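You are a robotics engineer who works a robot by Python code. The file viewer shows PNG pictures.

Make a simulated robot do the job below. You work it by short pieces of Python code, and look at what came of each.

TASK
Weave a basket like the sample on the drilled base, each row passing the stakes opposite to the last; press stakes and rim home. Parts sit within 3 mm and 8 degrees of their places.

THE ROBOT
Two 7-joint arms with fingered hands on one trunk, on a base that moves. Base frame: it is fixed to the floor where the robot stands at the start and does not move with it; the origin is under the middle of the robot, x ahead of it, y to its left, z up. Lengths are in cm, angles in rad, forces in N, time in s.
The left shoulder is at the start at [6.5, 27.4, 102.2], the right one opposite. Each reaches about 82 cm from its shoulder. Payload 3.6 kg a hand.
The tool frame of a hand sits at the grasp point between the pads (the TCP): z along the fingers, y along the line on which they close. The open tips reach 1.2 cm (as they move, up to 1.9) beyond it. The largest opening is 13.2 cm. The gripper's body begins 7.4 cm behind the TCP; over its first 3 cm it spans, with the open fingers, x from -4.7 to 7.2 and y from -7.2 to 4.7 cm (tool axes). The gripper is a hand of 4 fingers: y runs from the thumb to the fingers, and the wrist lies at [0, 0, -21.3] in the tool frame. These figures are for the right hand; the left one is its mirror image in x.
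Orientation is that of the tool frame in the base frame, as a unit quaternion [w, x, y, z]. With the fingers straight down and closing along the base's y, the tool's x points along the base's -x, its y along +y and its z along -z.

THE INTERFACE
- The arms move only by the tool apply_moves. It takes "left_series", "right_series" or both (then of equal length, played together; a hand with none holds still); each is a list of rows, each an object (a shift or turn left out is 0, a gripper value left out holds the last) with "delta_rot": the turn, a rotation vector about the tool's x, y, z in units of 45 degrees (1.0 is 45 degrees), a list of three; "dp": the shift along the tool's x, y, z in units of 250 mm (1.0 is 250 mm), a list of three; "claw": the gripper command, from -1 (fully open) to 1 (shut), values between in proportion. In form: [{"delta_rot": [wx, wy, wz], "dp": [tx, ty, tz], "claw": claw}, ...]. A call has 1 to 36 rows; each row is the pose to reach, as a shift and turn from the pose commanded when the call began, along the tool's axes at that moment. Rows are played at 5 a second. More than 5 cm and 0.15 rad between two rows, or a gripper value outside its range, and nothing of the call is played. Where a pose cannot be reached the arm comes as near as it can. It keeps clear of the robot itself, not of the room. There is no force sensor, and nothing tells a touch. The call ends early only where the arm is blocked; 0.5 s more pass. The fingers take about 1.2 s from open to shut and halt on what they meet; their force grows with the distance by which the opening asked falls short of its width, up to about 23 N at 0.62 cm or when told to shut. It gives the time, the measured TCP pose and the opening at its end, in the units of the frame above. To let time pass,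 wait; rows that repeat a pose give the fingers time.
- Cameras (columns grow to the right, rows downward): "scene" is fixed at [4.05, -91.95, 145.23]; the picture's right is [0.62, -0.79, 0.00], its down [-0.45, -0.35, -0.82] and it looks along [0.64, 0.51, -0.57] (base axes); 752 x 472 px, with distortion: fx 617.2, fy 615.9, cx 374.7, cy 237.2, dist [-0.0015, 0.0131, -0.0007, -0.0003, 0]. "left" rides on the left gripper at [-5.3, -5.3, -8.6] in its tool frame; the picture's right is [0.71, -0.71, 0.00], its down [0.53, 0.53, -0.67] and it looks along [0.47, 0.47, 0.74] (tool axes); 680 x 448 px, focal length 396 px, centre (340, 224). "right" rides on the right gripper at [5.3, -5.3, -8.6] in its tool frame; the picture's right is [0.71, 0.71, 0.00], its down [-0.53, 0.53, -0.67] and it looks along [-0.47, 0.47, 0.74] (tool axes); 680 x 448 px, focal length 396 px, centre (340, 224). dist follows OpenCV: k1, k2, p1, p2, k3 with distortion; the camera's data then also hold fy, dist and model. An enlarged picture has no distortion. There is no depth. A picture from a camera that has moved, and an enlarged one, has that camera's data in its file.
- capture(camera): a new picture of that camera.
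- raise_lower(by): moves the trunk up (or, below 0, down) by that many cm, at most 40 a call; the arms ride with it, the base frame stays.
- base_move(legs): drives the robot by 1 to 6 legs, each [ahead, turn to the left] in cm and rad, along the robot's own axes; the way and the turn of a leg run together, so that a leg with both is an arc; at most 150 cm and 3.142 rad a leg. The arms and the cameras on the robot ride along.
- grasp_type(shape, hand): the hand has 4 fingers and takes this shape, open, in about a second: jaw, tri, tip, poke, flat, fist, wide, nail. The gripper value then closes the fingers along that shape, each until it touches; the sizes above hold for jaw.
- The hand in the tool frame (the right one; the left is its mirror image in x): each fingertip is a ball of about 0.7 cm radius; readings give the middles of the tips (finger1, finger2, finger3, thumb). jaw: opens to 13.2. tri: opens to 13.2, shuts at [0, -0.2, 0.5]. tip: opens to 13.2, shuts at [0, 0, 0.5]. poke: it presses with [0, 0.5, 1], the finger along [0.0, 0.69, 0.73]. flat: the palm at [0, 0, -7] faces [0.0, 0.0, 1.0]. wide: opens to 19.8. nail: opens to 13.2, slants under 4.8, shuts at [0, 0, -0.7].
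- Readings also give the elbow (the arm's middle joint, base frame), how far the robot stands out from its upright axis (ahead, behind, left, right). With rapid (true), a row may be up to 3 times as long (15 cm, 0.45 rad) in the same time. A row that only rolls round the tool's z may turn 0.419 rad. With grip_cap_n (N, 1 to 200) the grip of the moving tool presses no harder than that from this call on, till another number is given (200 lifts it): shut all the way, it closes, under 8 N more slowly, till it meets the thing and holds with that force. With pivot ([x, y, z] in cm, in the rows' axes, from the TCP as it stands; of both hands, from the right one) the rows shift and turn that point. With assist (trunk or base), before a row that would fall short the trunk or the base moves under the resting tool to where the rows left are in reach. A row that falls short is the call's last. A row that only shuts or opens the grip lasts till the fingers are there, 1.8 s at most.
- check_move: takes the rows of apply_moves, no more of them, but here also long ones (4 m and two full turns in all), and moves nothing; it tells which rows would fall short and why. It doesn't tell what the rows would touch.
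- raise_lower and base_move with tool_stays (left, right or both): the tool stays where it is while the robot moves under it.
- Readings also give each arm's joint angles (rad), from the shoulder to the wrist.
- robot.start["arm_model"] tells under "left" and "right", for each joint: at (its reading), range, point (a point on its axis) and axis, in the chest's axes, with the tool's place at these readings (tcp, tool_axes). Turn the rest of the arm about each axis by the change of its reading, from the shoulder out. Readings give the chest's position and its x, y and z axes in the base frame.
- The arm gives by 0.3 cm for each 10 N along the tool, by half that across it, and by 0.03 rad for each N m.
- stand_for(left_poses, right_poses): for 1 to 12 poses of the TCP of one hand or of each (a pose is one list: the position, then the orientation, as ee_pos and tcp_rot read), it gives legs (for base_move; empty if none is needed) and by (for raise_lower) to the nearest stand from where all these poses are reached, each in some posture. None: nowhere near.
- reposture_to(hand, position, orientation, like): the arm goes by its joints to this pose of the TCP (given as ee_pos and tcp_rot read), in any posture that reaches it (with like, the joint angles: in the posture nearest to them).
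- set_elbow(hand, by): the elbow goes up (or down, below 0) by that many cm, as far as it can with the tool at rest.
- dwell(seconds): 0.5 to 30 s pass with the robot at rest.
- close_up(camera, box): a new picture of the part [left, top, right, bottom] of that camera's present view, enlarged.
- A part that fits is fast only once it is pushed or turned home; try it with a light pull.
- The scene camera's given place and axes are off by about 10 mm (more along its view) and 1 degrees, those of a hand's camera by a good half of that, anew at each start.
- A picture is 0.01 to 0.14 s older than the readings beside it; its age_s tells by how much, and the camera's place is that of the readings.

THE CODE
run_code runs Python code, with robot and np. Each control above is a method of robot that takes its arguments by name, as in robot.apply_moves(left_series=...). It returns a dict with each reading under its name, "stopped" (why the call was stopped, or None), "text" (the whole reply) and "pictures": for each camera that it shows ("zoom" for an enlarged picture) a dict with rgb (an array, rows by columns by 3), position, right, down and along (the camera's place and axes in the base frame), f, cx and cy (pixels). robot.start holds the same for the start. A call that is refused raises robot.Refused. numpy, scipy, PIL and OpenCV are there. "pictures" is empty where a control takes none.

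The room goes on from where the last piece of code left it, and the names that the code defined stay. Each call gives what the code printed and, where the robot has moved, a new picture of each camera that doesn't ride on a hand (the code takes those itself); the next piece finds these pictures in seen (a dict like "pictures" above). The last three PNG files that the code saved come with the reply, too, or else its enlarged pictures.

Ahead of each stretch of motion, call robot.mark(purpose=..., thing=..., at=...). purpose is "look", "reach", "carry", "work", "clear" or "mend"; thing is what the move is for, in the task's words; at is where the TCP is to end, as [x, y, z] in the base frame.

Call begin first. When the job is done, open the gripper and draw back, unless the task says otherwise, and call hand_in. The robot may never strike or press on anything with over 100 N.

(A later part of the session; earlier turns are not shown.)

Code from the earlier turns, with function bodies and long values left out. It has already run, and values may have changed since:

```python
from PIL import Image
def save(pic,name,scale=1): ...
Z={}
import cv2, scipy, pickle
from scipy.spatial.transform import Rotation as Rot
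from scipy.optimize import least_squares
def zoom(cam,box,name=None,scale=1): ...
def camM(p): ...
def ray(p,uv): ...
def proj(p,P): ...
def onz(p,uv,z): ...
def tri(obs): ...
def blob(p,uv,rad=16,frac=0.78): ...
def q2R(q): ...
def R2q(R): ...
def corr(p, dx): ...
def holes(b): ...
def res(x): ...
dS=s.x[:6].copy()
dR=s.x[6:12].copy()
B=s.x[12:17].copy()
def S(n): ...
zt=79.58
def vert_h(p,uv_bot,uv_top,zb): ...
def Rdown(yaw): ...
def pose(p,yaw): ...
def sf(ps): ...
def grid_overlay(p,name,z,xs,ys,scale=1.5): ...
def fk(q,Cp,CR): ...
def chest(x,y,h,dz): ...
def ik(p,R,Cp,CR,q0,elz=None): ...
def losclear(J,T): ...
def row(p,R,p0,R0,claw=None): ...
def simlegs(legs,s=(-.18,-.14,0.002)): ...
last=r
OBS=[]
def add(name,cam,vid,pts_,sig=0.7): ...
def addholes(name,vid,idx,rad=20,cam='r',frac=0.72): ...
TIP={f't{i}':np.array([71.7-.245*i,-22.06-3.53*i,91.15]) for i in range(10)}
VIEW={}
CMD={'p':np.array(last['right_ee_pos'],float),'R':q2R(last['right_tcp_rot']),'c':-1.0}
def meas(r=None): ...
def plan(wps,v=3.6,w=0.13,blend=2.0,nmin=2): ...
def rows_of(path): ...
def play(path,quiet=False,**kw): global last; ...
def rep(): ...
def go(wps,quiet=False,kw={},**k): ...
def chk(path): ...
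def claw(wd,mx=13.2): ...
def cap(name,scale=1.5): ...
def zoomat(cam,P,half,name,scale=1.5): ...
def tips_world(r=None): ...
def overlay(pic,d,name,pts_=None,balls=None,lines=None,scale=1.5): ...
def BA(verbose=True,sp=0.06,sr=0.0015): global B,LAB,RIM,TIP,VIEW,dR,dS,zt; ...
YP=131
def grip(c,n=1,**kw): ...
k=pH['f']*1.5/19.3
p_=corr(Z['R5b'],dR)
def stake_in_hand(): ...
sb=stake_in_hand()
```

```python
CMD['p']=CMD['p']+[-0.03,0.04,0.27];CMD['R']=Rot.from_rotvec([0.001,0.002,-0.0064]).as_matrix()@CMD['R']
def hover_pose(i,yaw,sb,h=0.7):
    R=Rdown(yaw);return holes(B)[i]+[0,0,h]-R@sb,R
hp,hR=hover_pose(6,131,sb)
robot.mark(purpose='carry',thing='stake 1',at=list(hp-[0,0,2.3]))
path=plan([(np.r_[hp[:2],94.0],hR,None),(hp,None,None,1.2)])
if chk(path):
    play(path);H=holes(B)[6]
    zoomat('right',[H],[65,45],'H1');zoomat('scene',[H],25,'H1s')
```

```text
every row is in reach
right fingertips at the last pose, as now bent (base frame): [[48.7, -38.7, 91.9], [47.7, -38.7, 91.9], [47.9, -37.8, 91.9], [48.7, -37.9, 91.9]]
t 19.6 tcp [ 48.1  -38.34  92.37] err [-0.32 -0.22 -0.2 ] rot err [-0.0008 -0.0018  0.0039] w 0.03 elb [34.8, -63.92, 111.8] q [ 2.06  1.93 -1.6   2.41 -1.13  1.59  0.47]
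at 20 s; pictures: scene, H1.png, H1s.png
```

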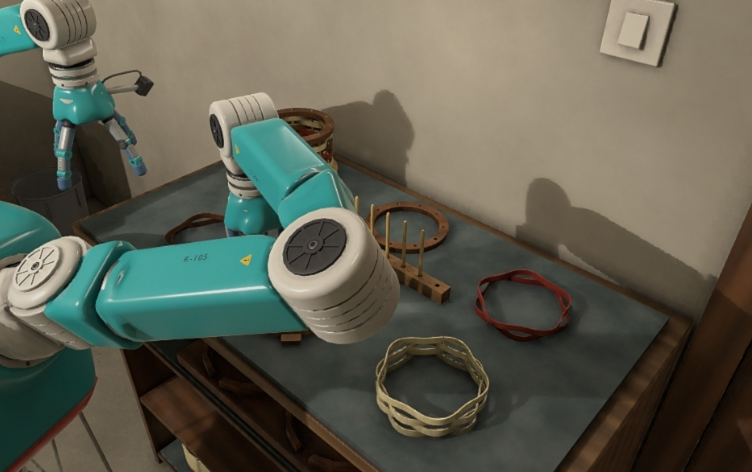

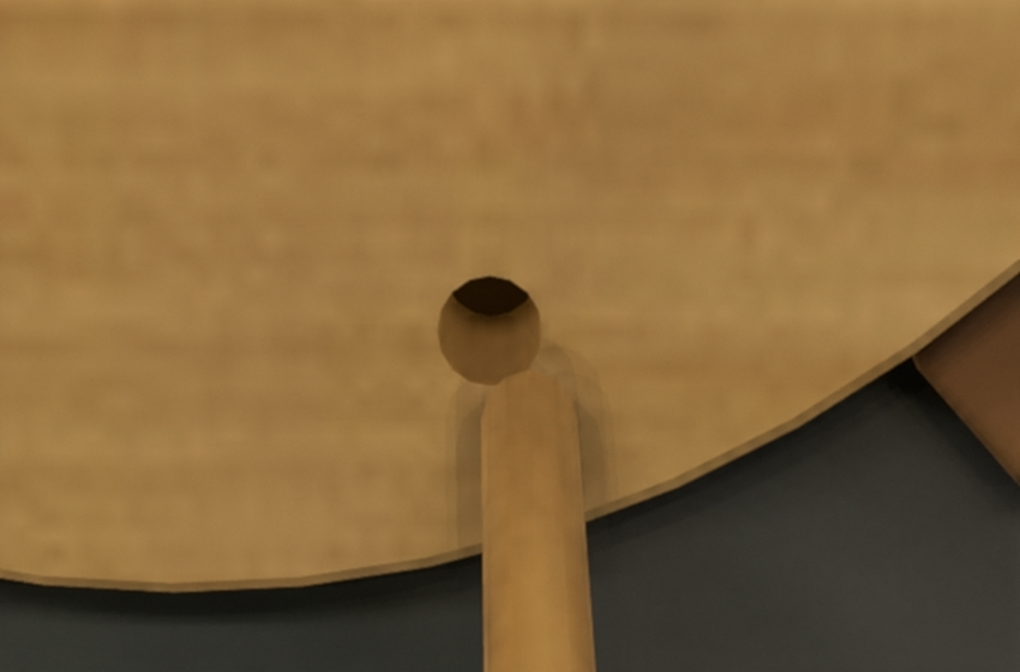

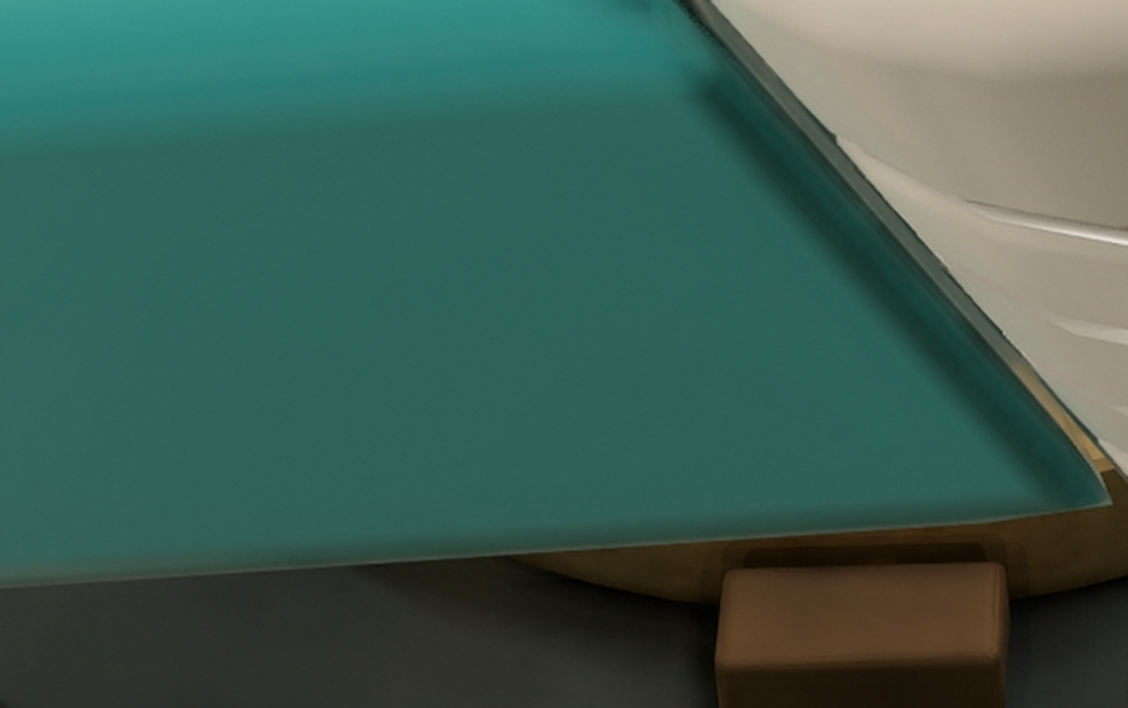

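```python
def offset(name,hole_uv,end_uv,L,scale=1.5):
    pH=corr(Z[name],dR);p,R=meas()
    kk=pH['f']*scale/19.5
    d=ray(pH,np.array([end_uv[0],end_uv[1]+0.139*kk])/scale)[0];dt=R.T@d;o=R.T@(pH['position']-p)
    tipT=o+dt*(L-o[2])/dt[2];tip=p+R@tipT
    Hh=onz(pH,np.array(hole_uv)/scale,B[2])[0]
    print('tip tool',tipT.round(2),'tip',tip.round(2),'hole',Hh.round(2),'shift',(Hh-tip).round(2))
    return Hh-tip,tipT
sh,tipT=offset('H1',(489,331),(532,371),sb[2]);print(holes(B)[6])
im=np.asarray(Z['H1']['rgb']).astype(float)[170:320,270:430];im=(im-im.mean((0,1)))*3+128
Image.fromarray(np.clip(im,0,255).astype(np.uint8)).resize((960,900),Image.BICUBIC).save('c.png')
pH=corr(Z['H1'],dR);print('hole dia',102/1.5/pH['f']*((holes(B)[6]-pH['position'])@pH['along']),'stake dia',95/1.5/pH['f']*((holes(B)[6]+[0,0,1.1]-pH['position'])@pH['along']))
```

```text
tip tool [ 0.1  -0.39 10.64] tip [ 48.48 -38.17  81.73] hole [ 48.71 -37.91  81.23] shift [ 0.23  0.26 -0.5 ]
[ 48.65678397 -38.05686532  81.23176305]
hole dia 0.6570477263739408 stake dia 0.5854961916248144
at 20 s; pictures: c.png
```

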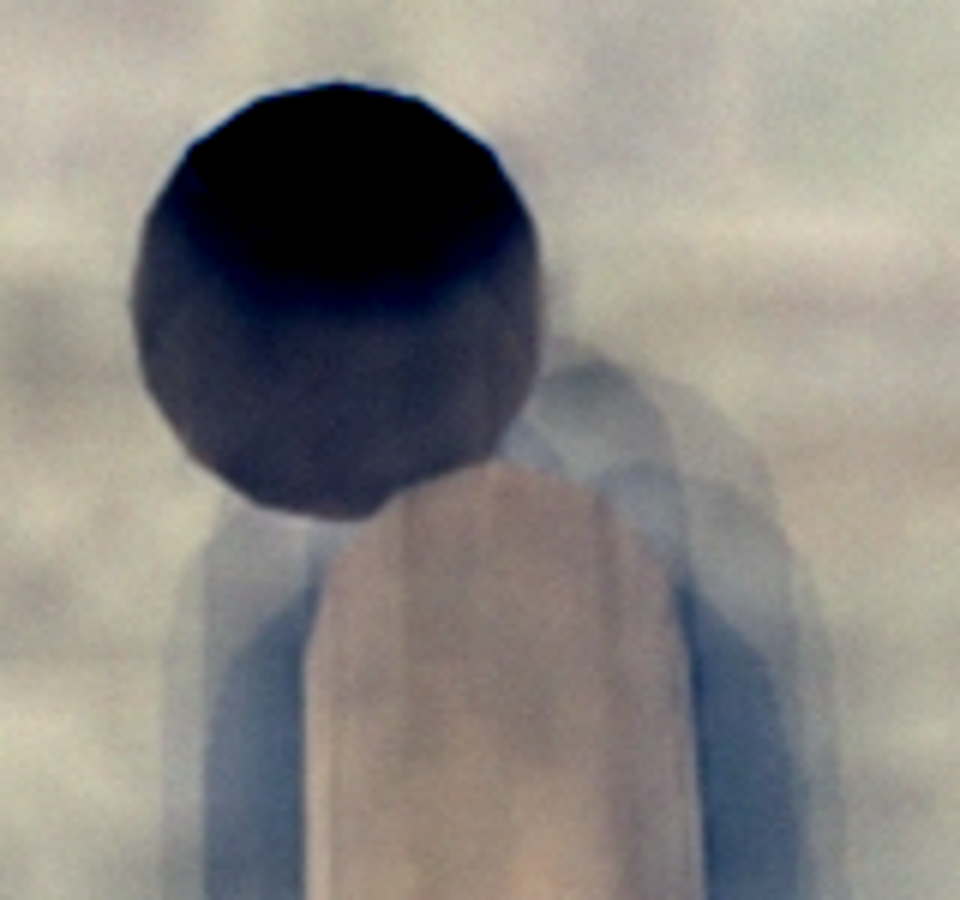

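```python
ps2=corr(Z['sample2'],dS);ps1=corr(Z['sample'],dS)
o2=np.array([(1094,19),(1129,126),(1008,229),(767,286),(506,270),(336,189),(321,78)])/2
def fs(x): return (proj(ps2,holes([x[0],x[1],x[2],7.0,x[3]])[:7])-o2).ravel()
s=least_squares(fs,[85,-8,91.4,-0.3]);print(s.x,np.degrees(s.x[3]),s.fun.round(1));SM=s.x
SH=holes([SM[0],SM[1],SM[2],7.0,SM[3]])
# heights of things along the front stake
def zat(p,xy,uv):
    return least_squares(lambda z:proj(p,[[xy[0],xy[1],z[0]]])[0][1]-uv[1],[85.]).x[0]
print('rim top (hole centre)',zat(ps2,SH[3],np.array((768,290))/2))
c=SM[:2];u=(SH[3,:2]-c)/7
print('foot of stake front edge',zat(ps2,c+u*7.3,np.array((808,834))/2), 'foot other',zat(ps2,SH[5,:2]+u*.3,np.array((388,732))/2))
for nm,rr,v in [('rim top outer',7.95,322),('rim bottom outer',7.95,381),('cream8 bot',7.75,436),('brown6 top',7.75,499),('brown6 bot',7.75,556),('red4 top',7.75,615),('red4 bot',7.75,672),('cream2 top',7.75,730),('cream2 bot',7.75,787),('base top',8.9,877)]:
    print(nm,round(zat(ps2,c+u*rr,np.array((780,v))/2),2))
```

```text
[85.71933958 -8.30270812 91.24696277 -0.3889828 ] -22.287072549570325 [-0.1 -0.3  0.3 -0.2 -0.3  0.1 -0.1  0.1  0.1  0.2  0.1  0.   0.1  0.1]
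rim top (hole centre) 91.17803072438747
foot of stake front edge 81.06469617664813 foot other 81.01879756066582
rim top outer 91.08
rim bottom outer 90.01
cream8 bot 88.9
brown6 top 87.74
brown6 bot 86.68
red4 top 85.56
red4 bot 84.48
cream2 top 83.36
cream2 bot 82.25
base top 81.16
at 20 s; pictures: none, as the robot has not moved
```

```python
def insert(sh,tipT,depth=1.55,extra=0.3):
    p,R=meas();lean=(R@tipT)*[1,1,0]   # end's offset from under the grasp point
    a=CMD['p']+[sh[0],sh[1],0];z0=CMD['p'][2]+sh[2]   # TCP height with the end at the surface
    w=[(np.r_[a[:2],max(z0+0.3,min(a[2],z0+0.4))],None,None,0.35),(np.r_[a[:2],z0-0.3],None,None,0.3),(np.r_[a[:2]+lean[:2],z0-0.75],None,None,0.35),(np.r_[a[:2]+lean[:2],z0-depth-extra],None,None,0.4)]
    return w
robot.mark(purpose='work',thing='stake 1',at=list(holes(B)[6]+[0,0,sb[2]-1.55]))
e0=meas()[0]-CMD['p']
go(insert(sh,tipT),blend=1.0);print('give',meas()[0]-CMD['p']-e0,last['right_fingertips'])
zoom('right',[290,20,400,240],'I1',1.5)
```

```text
t 21.6 tcp [ 48.92 -37.7   90.4 ] err [-0.11 -0.01  0.18] rot err [-0.0008 -0.0018  0.0058] w 0.03 elb [36.01, -63.57, 112.1] q [ 2.01  1.9  -1.63  2.42 -1.18  1.52  0.48]
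give [0.20900558 0.2114846  0.3814573 ] [[0.56, 0.02, 0.49], [-0.06, 0.73, 0.53], [-0.63, 0.01, 0.5], [-0.08, -0.67, 0.44]]
at 22 s; pictures: scene, I1.png
```

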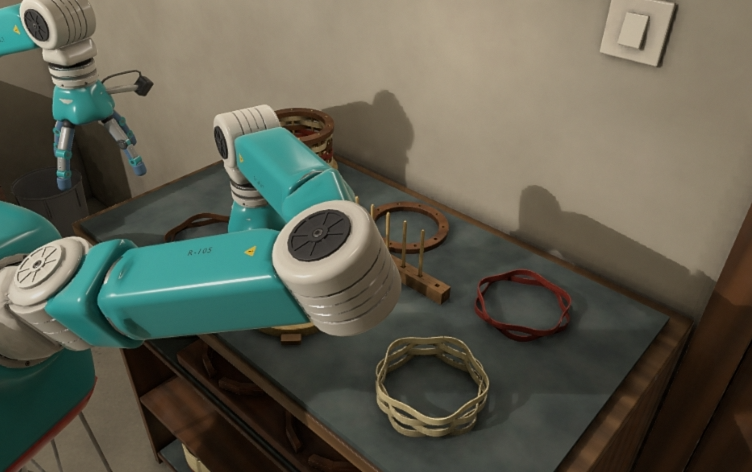

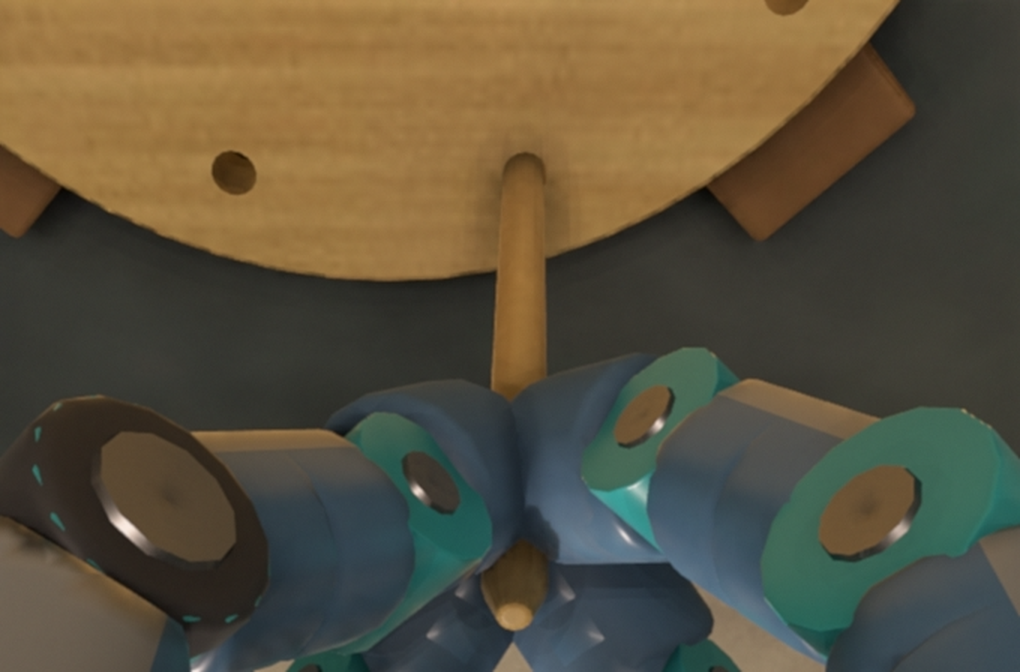

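```python
def top_tool(name,uv,scale=1.5):
    pH=corr(Z[name],dR);p,R=meas()
    M=camM(pH);dc=M@ray(pH,np.array(uv)/scale)[0]
    return dc/dc[2]
print(top_tool('R5z',(522,611)),top_tool('I1',(514,614)))
def camfit(name,obs,scale=1.5,sp=0.08,sr=0.0015):
    """refine this view on base holes; gives the view correction"""
    idx=list(obs);uv=np.array([obs[i] for i in idx])
    f=lambda d:np.r_[((proj(corr(Z[name],dR+d),holes(B)[idx])-uv)/0.5).ravel(),d[:3]/sp,d[3:]/sr]
    s=least_squares(f,np.zeros(6));return s.x,s.fun
zoom('right',[200,0,480,184],'I1b',1.5)
print((proj(corr(Z['I1b'],dR),holes(B)[5:9])*1.5).round())
```

```text
[ 0.02165821 -0.00548975  1.        ] [ 0.01596559 -0.00752782  1.        ]
[[ 863.   65.]
 [ 551.  284.]
 [ 206.  281.]
 [-132.   57.]]
at 22 s; pictures: I1b.png
```

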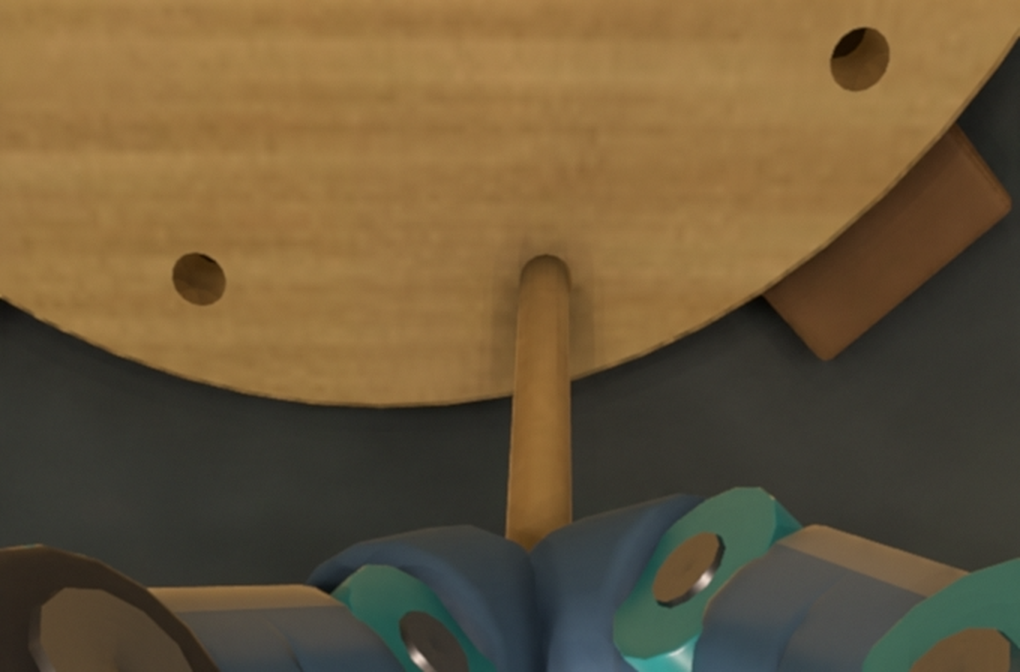

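```python
def camz(name,obs,rad=26):
    o={i:blob(Z[name],np.array(uv)/1.5,rad,0.85)[0]+.5 for i,uv in obs.items()}
    d,f=camfit(name,o);pc=corr(Z[name],dR+d);p0=corr(Z[name],dR)
    t=meas()[0]+pc['position']-p0['position'];print('tcp by camera',t.round(3),np.abs(f).max().round(2));return o,t
o,t=camz('I1b',{5:(860,59),7:(199,279)});add('I1b','r',6,{f'h{i}':v for i,v in o.items()},0.6)
go([(CMD['p']+[-0.15,-0.2,-0.3],None,None,0.25)],blend=0.5)
zoom('right',[200,0,480,184],'I1c',1.5);zoom('right',[290,20,400,240],'I1d',1.5)
o,t=camz('I1c',{5:(860,59),7:(199,279)})
```

```text
tcp by camera [ 48.849 -37.752  90.323] 1.28
t 22.3 tcp [ 48.83 -37.94  90.31] err [-0.05 -0.05  0.39] rot err [ 0.0012 -0.0071  0.0039] w 0.04 elb [35.77, -63.78, 112.08] q [ 2.    1.91 -1.63  2.42 -1.19  1.52  0.47]
tcp by camera [ 48.75  -37.911  90.257] 1.17
at 22 s; pictures: scene, I1c.png, I1d.png
```

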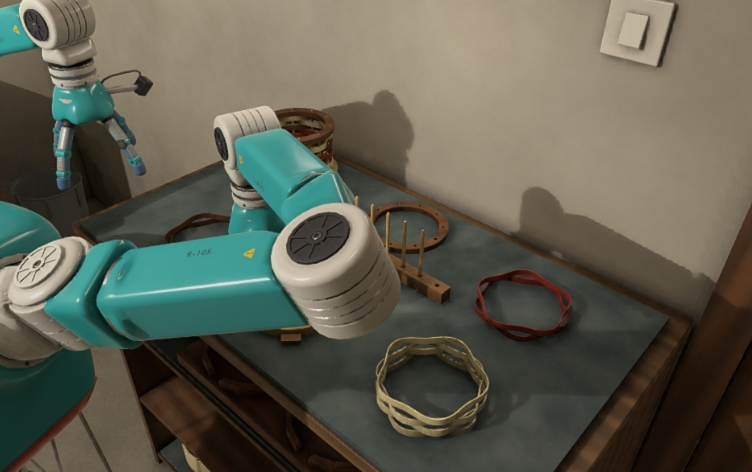

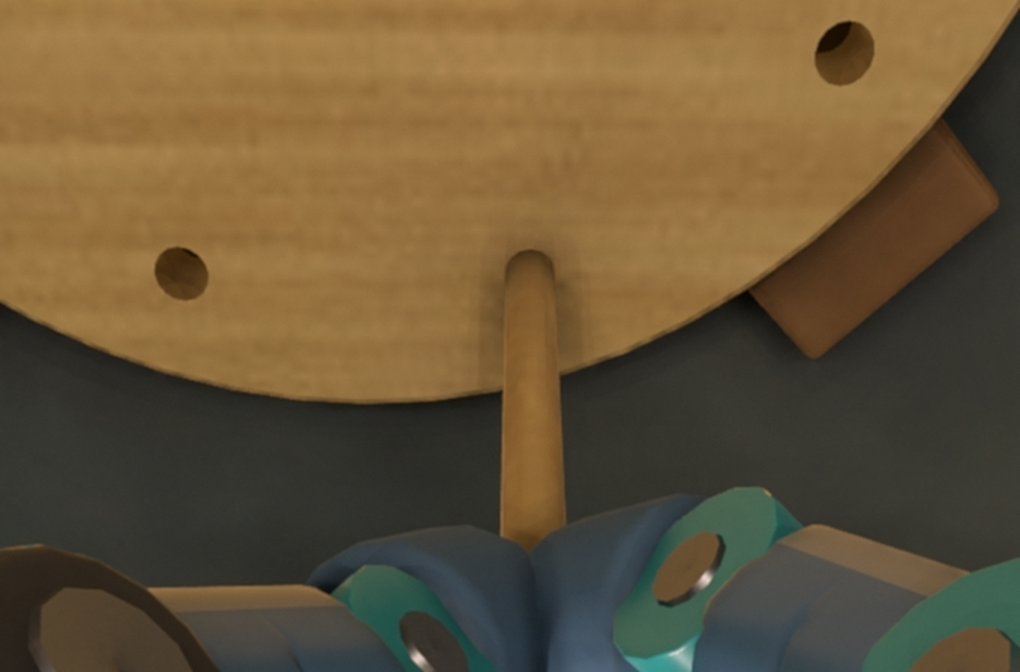

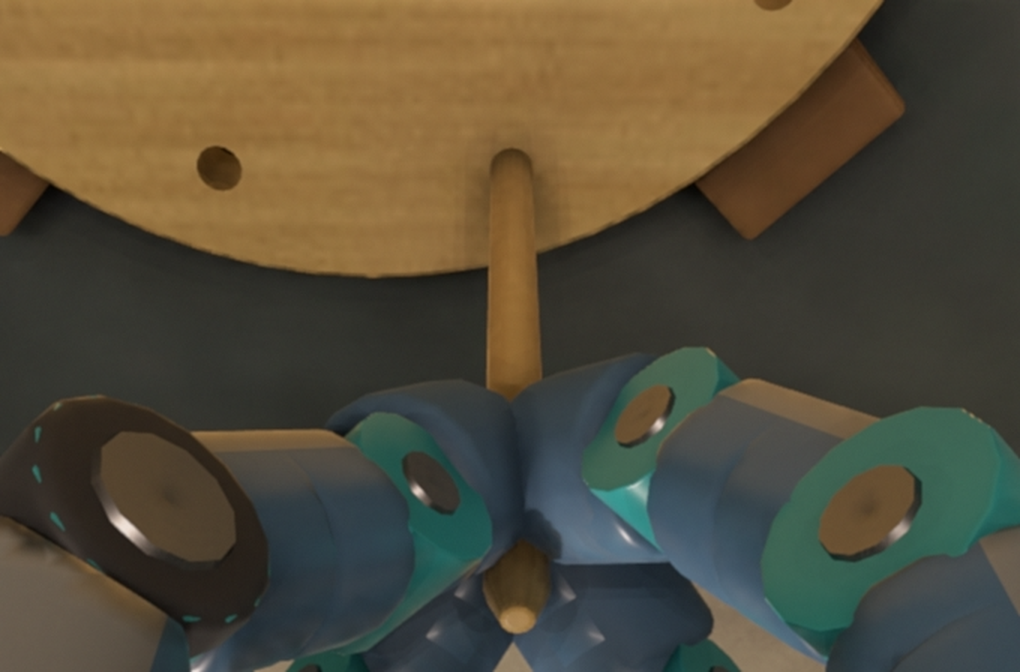

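```python
robot.mark(purpose='work',thing='stake 1',at=list(meas()[0]+[0,0,0.4]))
go([(CMD['p']+[0,0,0.5],None,None,0.3),(CMD['p']+[0,0,0.9],None,None,0.2)],blend=0.5,kw=dict(grip_cap_n=1.5))
zoom('right',[200,0,480,184],'I1e',1.5);zoom('right',[290,20,400,240],'I1f',1.5);print(last['right_fingertips'])
o,t=camz('I1e',{5:(845,52),7:(185,265)})
```

```text
t 23.8 tcp [ 48.71 -37.92  90.61] err [-0.17 -0.03 -0.21] rot err [-0.0018  0.0008  0.0058] w 0.13 elb [35.27, -63.43, 112.09] q [ 2.01  1.91 -1.62  2.42 -1.18  1.54  0.48]
[[0.81, 0.04, 0.48], [-0.07, 0.82, 0.6], [-0.82, 0.0, 0.62], [0.02, -0.83, 0.57]]
tcp by camera [ 48.647 -38.054  90.377] 2.62
at 24 s; pictures: scene, I1e.png, I1f.png
```

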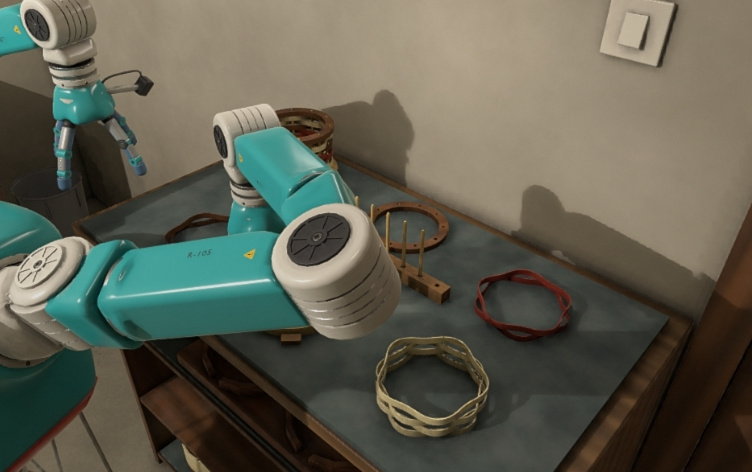

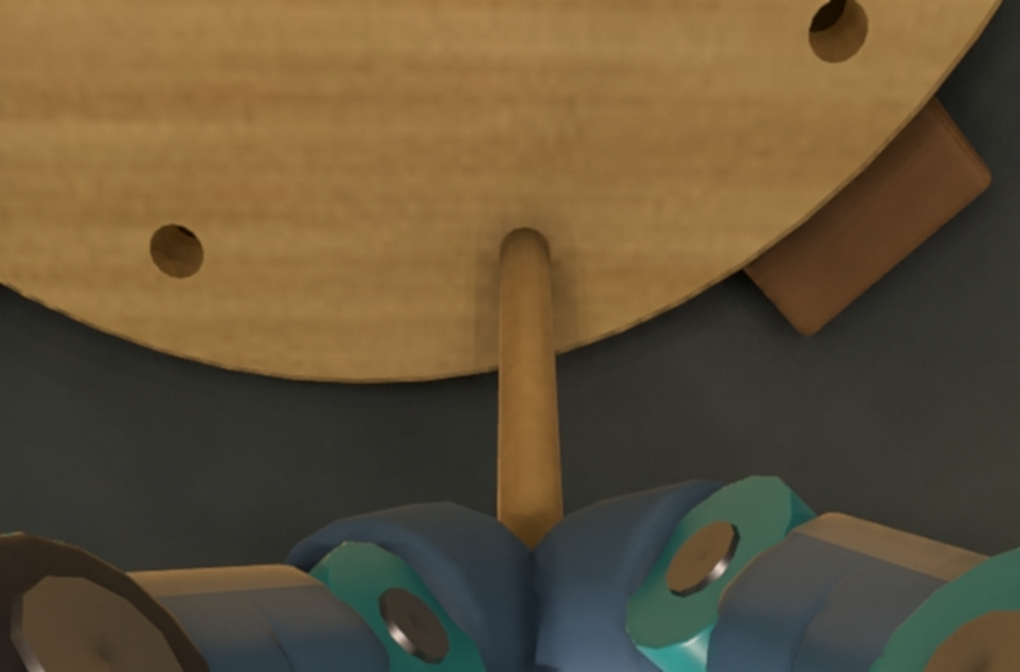

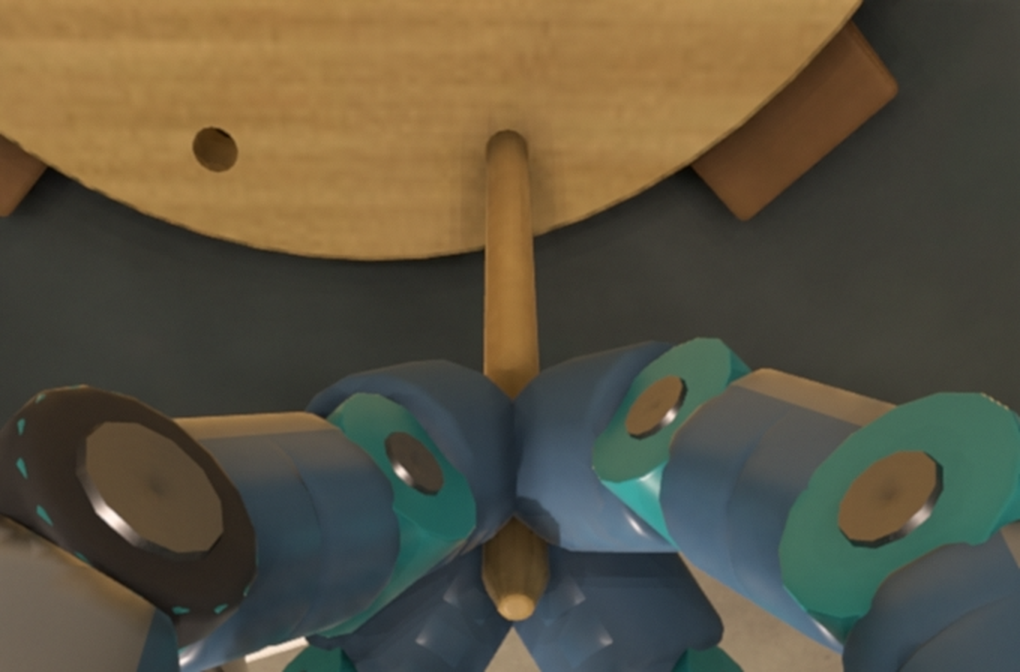

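```python
go([(CMD['p']+[0,0,0.4],None,None,0.2)],blend=0.5)
zoom('right',[200,0,480,184],'I1g',1.5);zoom('right',[290,20,400,240],'I1h',1.5);print(last['right_fingertips'])
o,t=camz('I1g',{5:(838,31),7:(177,245)},rad=20)
```

```text
t 24.7 tcp [ 48.63 -38.07  91.03] err [-0.25 -0.18 -0.19] rot err [-0.0008 -0.0018  0.0039] w 0.18 elb [35.34, -63.7, 112.05] q [ 2.02  1.92 -1.61  2.42 -1.16  1.55  0.47]
[[0.77, -0.05, 0.51], [0.05, 0.92, 0.59], [-0.94, 0.05, 0.46], [-0.04, -0.81, 0.53]]
tcp by camera [ 48.559 -38.217  90.585] 4.65
at 25 s; pictures: scene, I1g.png, I1h.png
```

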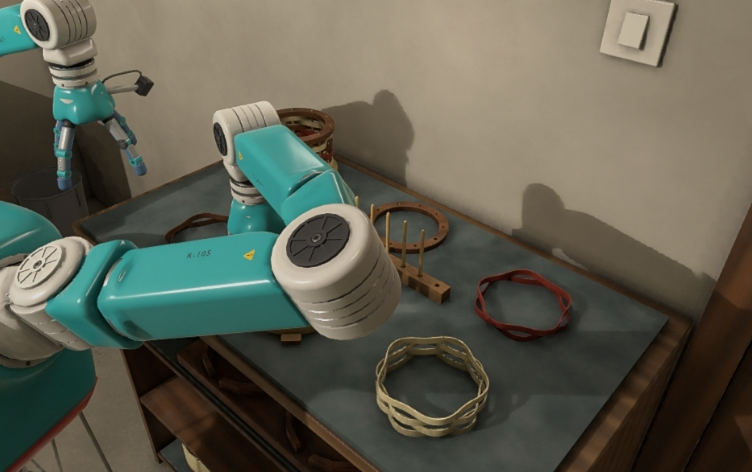

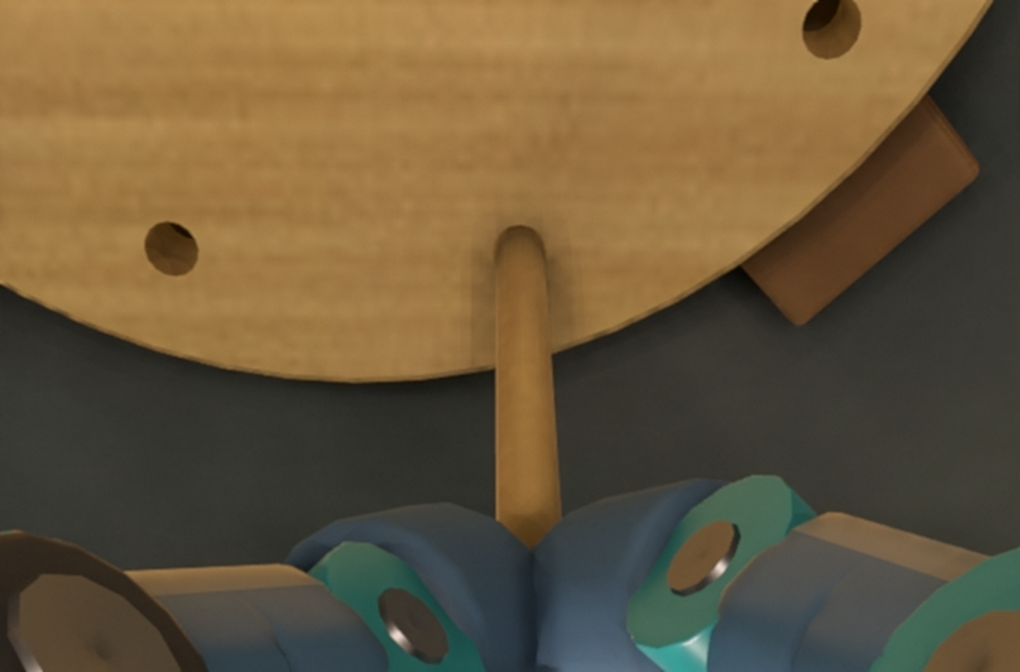

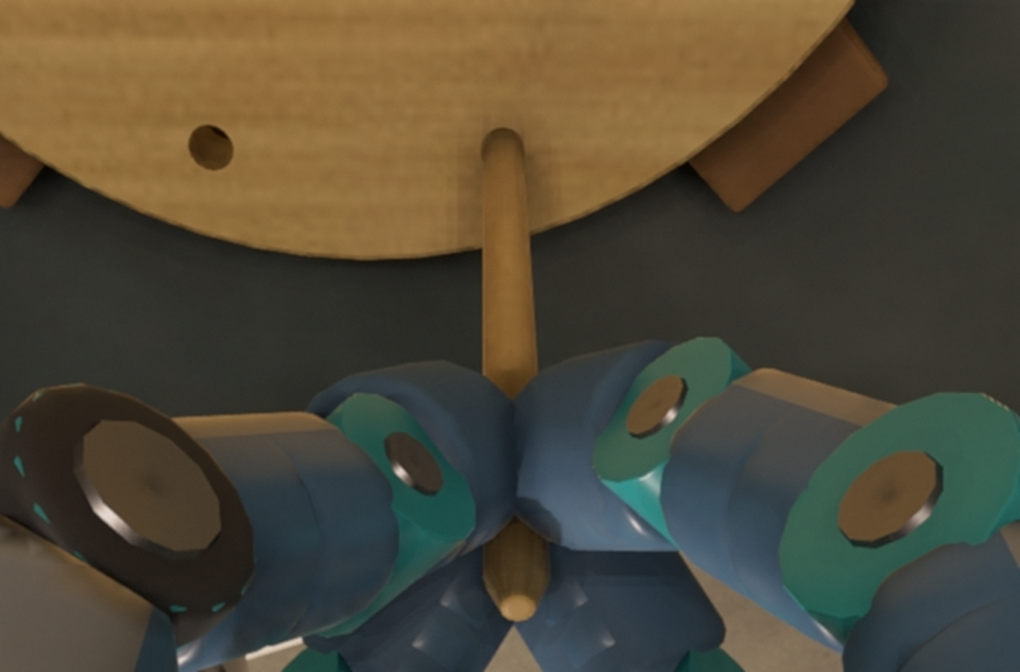

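```python
robot.mark(purpose='work',thing='stake 1',at=[48.7,-38.0,90.3])
go([(CMD['p']+[0.05,0.03,-0.9],None,None,0.3)],blend=0.7)
zoom('right',[200,0,480,184],'I1i',1.5)
o,t=camz('I1i',{5:(842,48),7:(180,266)},rad=26)
```

```text
t 25.9 tcp [ 48.83 -37.95  90.32] err [-0.1  -0.09  0.  ] rot err [-0.0017 -0.0036  0.0039] w 0.2 elb [35.53, -63.74, 111.97] q [ 2.    1.91 -1.62  2.42 -1.19  1.52  0.48]
tcp by camera [ 48.761 -37.988  90.332] 0.72
at 26 s; pictures: scene, I1i.png
```

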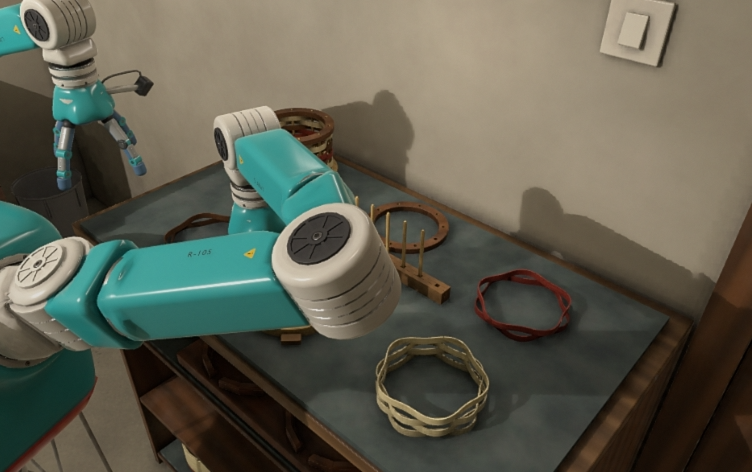

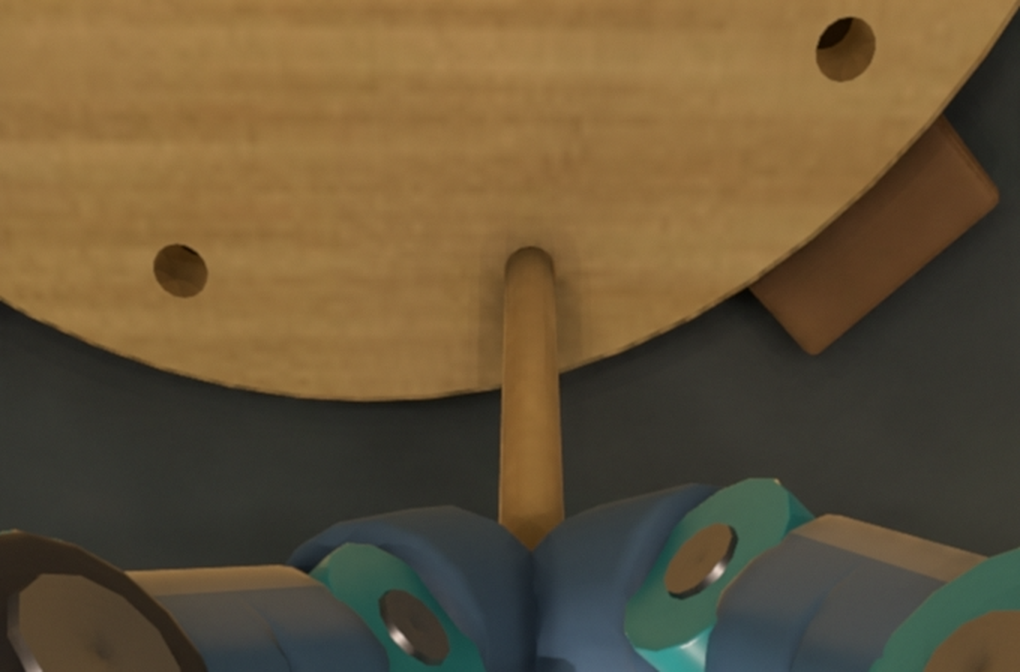

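```python
ERR=[(np.array([70.6,-53.5,92]),np.zeros(3)),(np.array([48.4,-38.2,92.4]),np.array([-0.27,-0.18,-0.2]))]
def err_at(p):
    X=np.array([e[0] for e in ERR]);Y=np.array([e[1] for e in ERR]);m=Y.mean(0)
    kf=lambda A,Bb:0.25**2*np.exp(-((A[:,None]-Bb[None])**2).sum(-1)/(2*18**2))
    return m+(kf(np.array(p,float)[None],X)@np.linalg.solve(kf(X,X)+0.07**2*np.eye(len(X)),Y-m))[0]
def note_err(): ERR.append((meas()[0],meas()[0]-CMD['p']))
def aim(p): return np.array(p,float)-err_at(p)
def socket(j):
    T=np.array([TIP[f't{i}'] for i in range(10)]);A=np.c_[np.ones(10),np.arange(10)]
    return (A@np.linalg.lstsq(A,T,rcond=None)[0])[j]
def to_stake(j,n):
    g=socket(j)-[0,0,0.75];p=CMD['p']
    robot.mark(purpose='clear',thing=f'stake {n-1}',at=list(meas()[0]+[0,0,3]))
    grip(claw(2.2),1,quiet=True,grip_cap_n=200)
    robot.mark(purpose='reach',thing=f'stake {n}',at=list(g))
    go([(p+[0,0,3.6],None,None,1.8),(aim(g)+[0,0,3.6],Rdown(YP),None),(aim(g),None,None,1.5)],blend=1.6)
    note_err();print('target',g.round(2));return g
g=to_stake(8,2);cap('P2');zoom('right',[0,170,200,350],'P2b')
zoomat('scene',[holes(B)[6],holes(B)[6]+[0,0,10]],15,'P2s')
```

```text
t 30.2 tcp [ 71.16 -50.3   90.21] err [ 0.14 -0.25 -0.05] rot err [-0.0008 -0.0018  0.0039] w 2.16 elb [43.2, -59.1, 111.61] q [ 1.79  1.62 -1.69  1.38 -1.25  1.54 -0.31]
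target [ 71.   -50.07  90.25]
at 30 s; pictures: scene, P2.png, P2b.png, P2s.png
```

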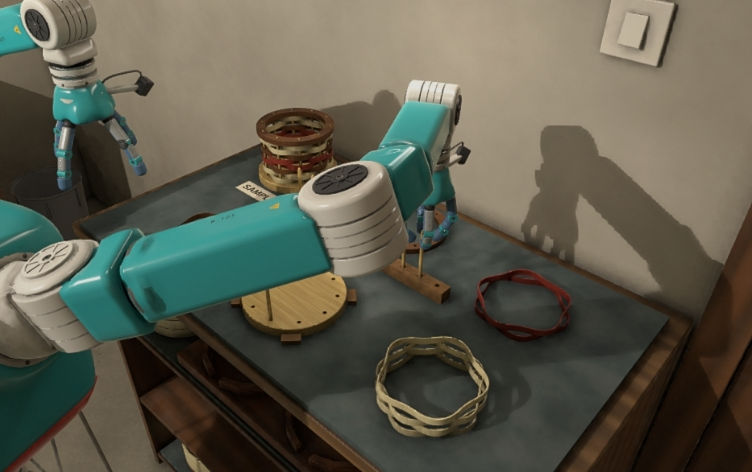

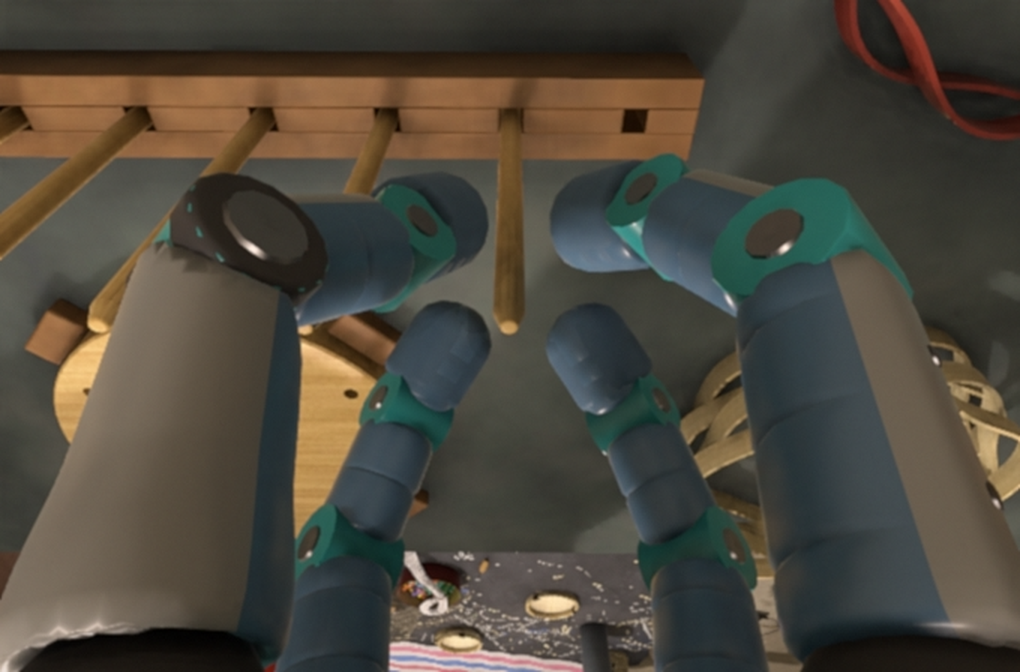

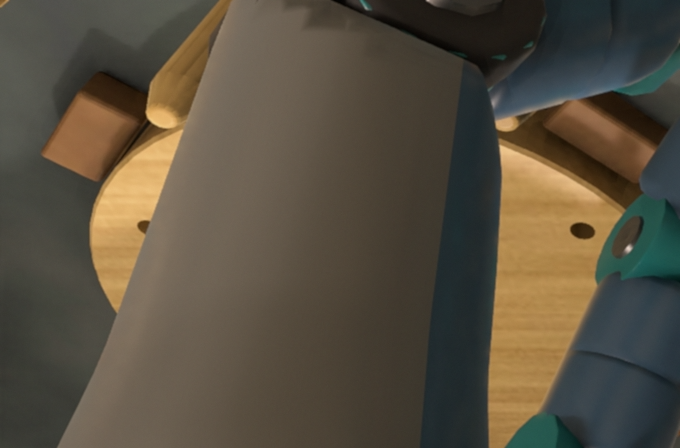

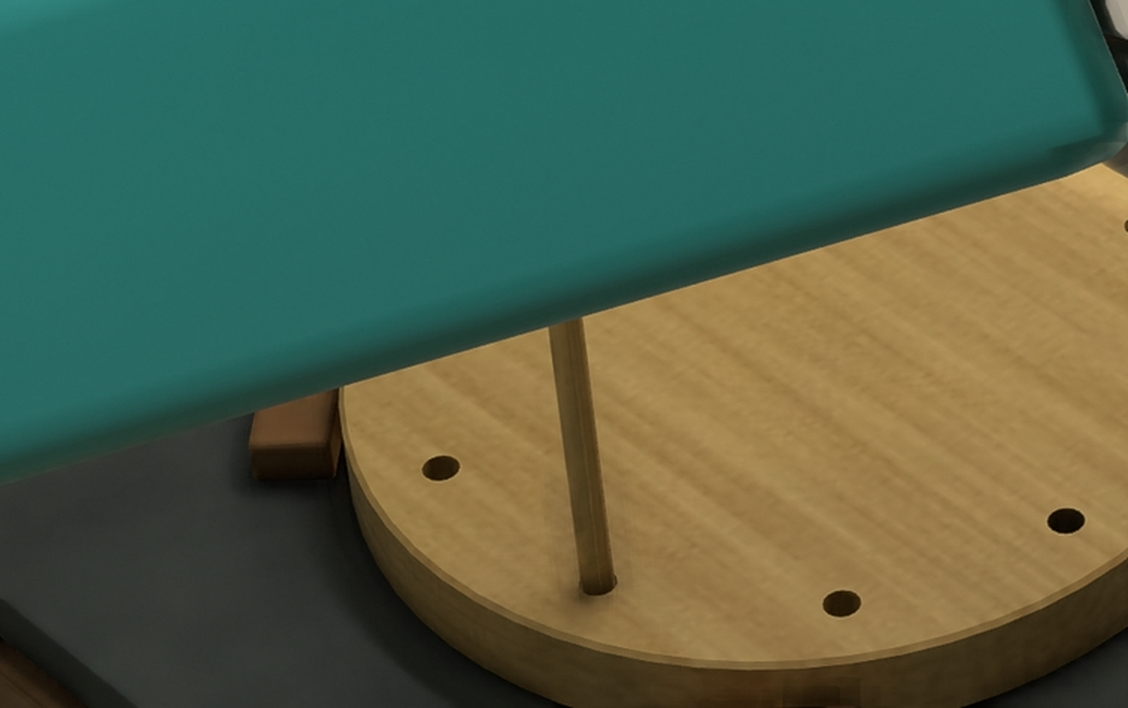

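```python
from scipy.ndimage import map_coordinates,gaussian_filter
HY={0:94.9,1:148.9,2:112.9,3:166.9,4:130.9,5:94.9,6:148.9,7:112.9,8:166.9,9:130.9}
ST={}
def pick_carry(g,i,n,via=None):
    p=meas()[0];d=(g-p)*[1,1,0]
    play([(CMD['p']+d,CMD['R'],CMD['c']),(CMD['p']+d,CMD['R'],1.0)],quiet=True)
    p=meas()[0];L=p[2]-(zt+0.21);ST['L']=L;print('gripped at',p,'w',last['right_grip_width'],'L',round(L,2))
    hp,hR=hover_pose(i,HY[i],np.array([0,0,L]),0.9)
    robot.mark(purpose='carry',thing=f'stake {n}',at=list(hp-[0,0,2.45]))
    a=CMD['p']
    w=[(a+[0,0,3.2],None,None,1.3),(a+[0,0,4.3],None,None,1.5)]
    if via is not None: w.append((np.r_[via,94.6],None,None))
    w+=[(np.r_[aim(hp)[:2],94.4],hR,None),(aim(hp),None,None,1.0)]
    go(w,blend=1.5);note_err()
def look_end(i,name='E'):
    p,R=meas();H=holes(B)[i]
    zoomat('right',[H,p+R@np.array([0,0,ST['L']])],[58,38],name,1)
    pic=Z[name];pH=corr(pic,dR);im=gaussian_filter(np.asarray(pic['rgb']).astype(float),(1,1,0))
    a=np.linspace(0,2*np.pi,72,endpoint=False);c0=proj(pH,H)[0]
    uv=proj(pH,H+0.325*np.c_[np.cos(a),np.sin(a),0*a]);nrm=uv-c0;nrm/=np.linalg.norm(nrm,axis=1)[:,None];m=nrm[:,1]<0.35
    uv,nrm=uv[m],nrm[m];g_=im.mean(2)
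    def sc(du,dv):
        q=uv+[du-.5,dv-.5];return np.minimum(map_coordinates(g_,(q+2.5*nrm).T[::-1],order=1)-map_coordinates(g_,(q-2.5*nrm).T[::-1],order=1),30).mean()
    b=max((sc(du,dv),du,dv) for du in range(-50,51,2) for dv in range(-50,51,2))
    b=max((sc(du,dv),du,dv) for du in b[1]+np.arange(-2,2.1,.5) for dv in b[2]+np.arange(-2,2.1,.5))
    hu=c0+b[1:];ST['hole']=hu
    x0,y0=int(hu[0])-100,int(hu[1])-60;x0=max(x0,0);y0=max(y0,0)
    cr=np.asarray(pic['rgb']).astype(float)[y0:y0+170,x0:x0+200];cr=gaussian_filter(cr,(.7,.7,0));cr=(cr-cr.mean((0,1)))*2.6+135
    cr=cv2.resize(np.clip(cr,0,255).astype(np.uint8),None,fx=4,fy=4,interpolation=cv2.INTER_CUBIC)
    cv2.drawMarker(cr,(int((hu[0]-x0)*4),int((hu[1]-y0)*4)),(0,255,0),0,12,1)
    for x in range(0,800,100):cv2.line(cr,(x,0),(x,8),(255,0,0));
    ST['o']=np.array([x0,y0]);ST['name']=name;Image.fromarray(cr).save('crop.png');print('hole score',round(b[0],1),'shift px',b[1:])
def off(end_uv):
    return offset(ST['name'],ST['hole'],ST['o']+np.array(end_uv)/4,ST['L'],1)
overlay(Z['P2s'],dS,'o',pts_=holes(B),lines=[[holes(B)[6],holes(B)[6]+[0,0,10]]])
pick_carry(g,7,2);look_end(7)
```

```text
gripped at [ 70.87 -50.03  90.32] w 0.03 L 10.74
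t 35.0 tcp [ 49.19 -33.75  93.07] err [-0.02 -0.2   0.  ] rot err [0.0011 0.0017 0.0045] w 0.04 elb [39.52, -61.16, 114.24] q [ 2.09  1.75 -1.6   2.37 -1.1   1.55  0.91]
hole score 25.2 shift px (np.float64(-1.5), np.float64(-5.5))
at 35 s; pictures: scene, o.png, E.png, crop.png
```

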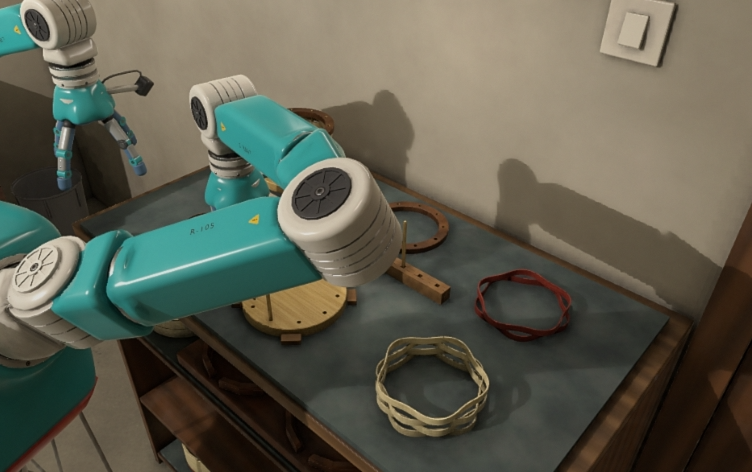

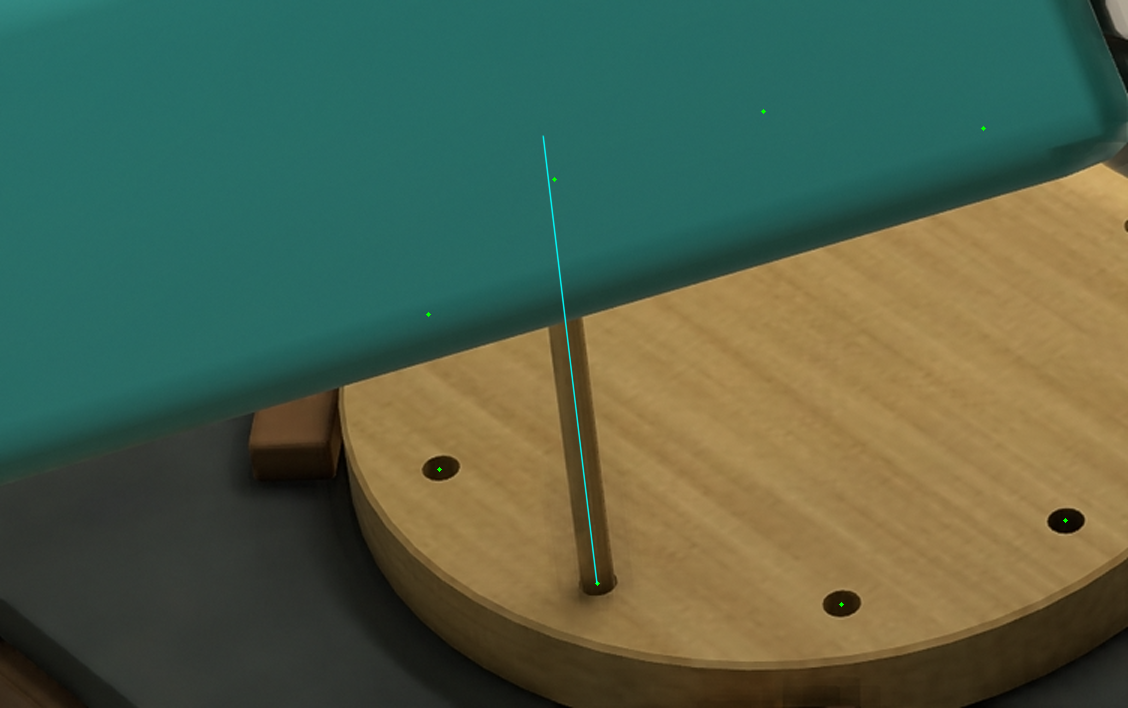

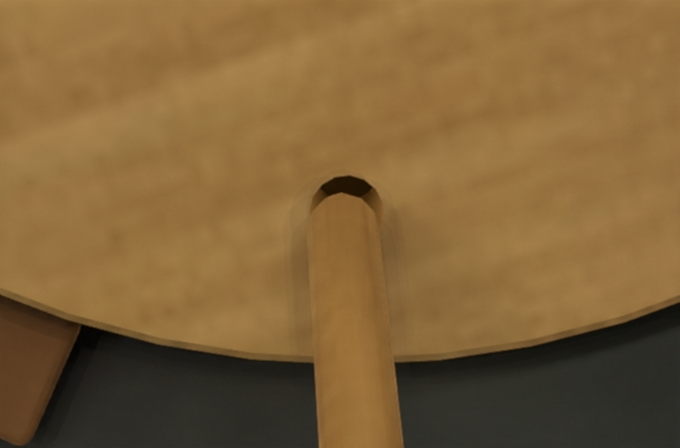

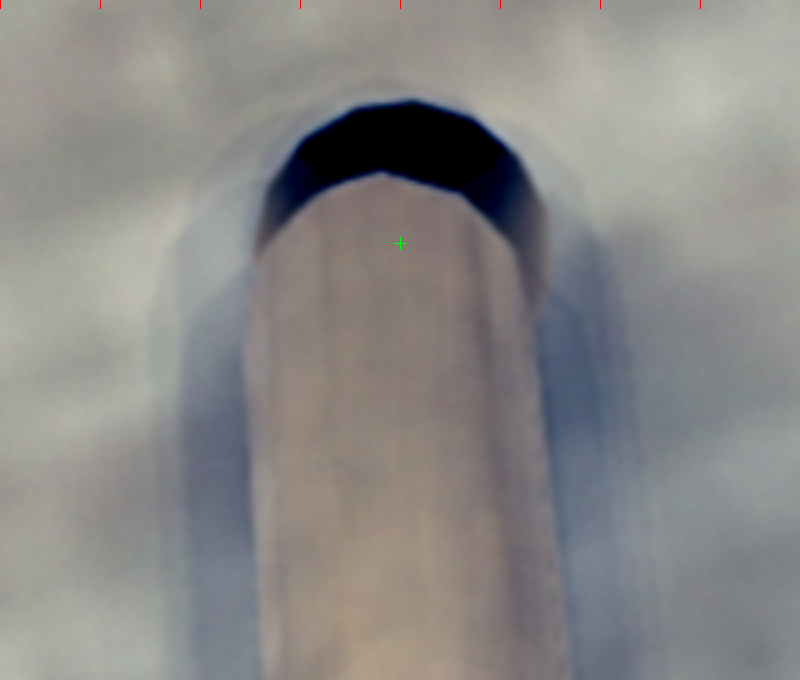

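```python
def lineup(sh,h=0.25):
    go([(CMD['p']+[sh[0],sh[1],(sh[2]+h)*0.4],None,None,0.3),(CMD['p']+[sh[0],sh[1],sh[2]+h],None,None,0.3)],blend=0.6)
sh,tipT=off((388,172));lineup(sh);look_end(7)
```

```text
tip tool [ 0.2  -0.15 10.74] tip [ 49.39 -33.86  82.33] hole [ 49.02 -33.75  81.23] shift [-0.37  0.11 -1.1 ]
t 36.3 tcp [ 48.69 -33.54  92.19] err [-0.16 -0.1  -0.03] rot err [-0.0006  0.0028  0.0045] w 0.04 elb [39.46, -61.22, 113.49] q [ 2.07  1.75 -1.61  2.39 -1.12  1.52  0.93]
hole score 26.7 shift px (np.float64(-9.5), np.float64(-10.0))
at 36 s; pictures: scene, E.png, crop.png
```

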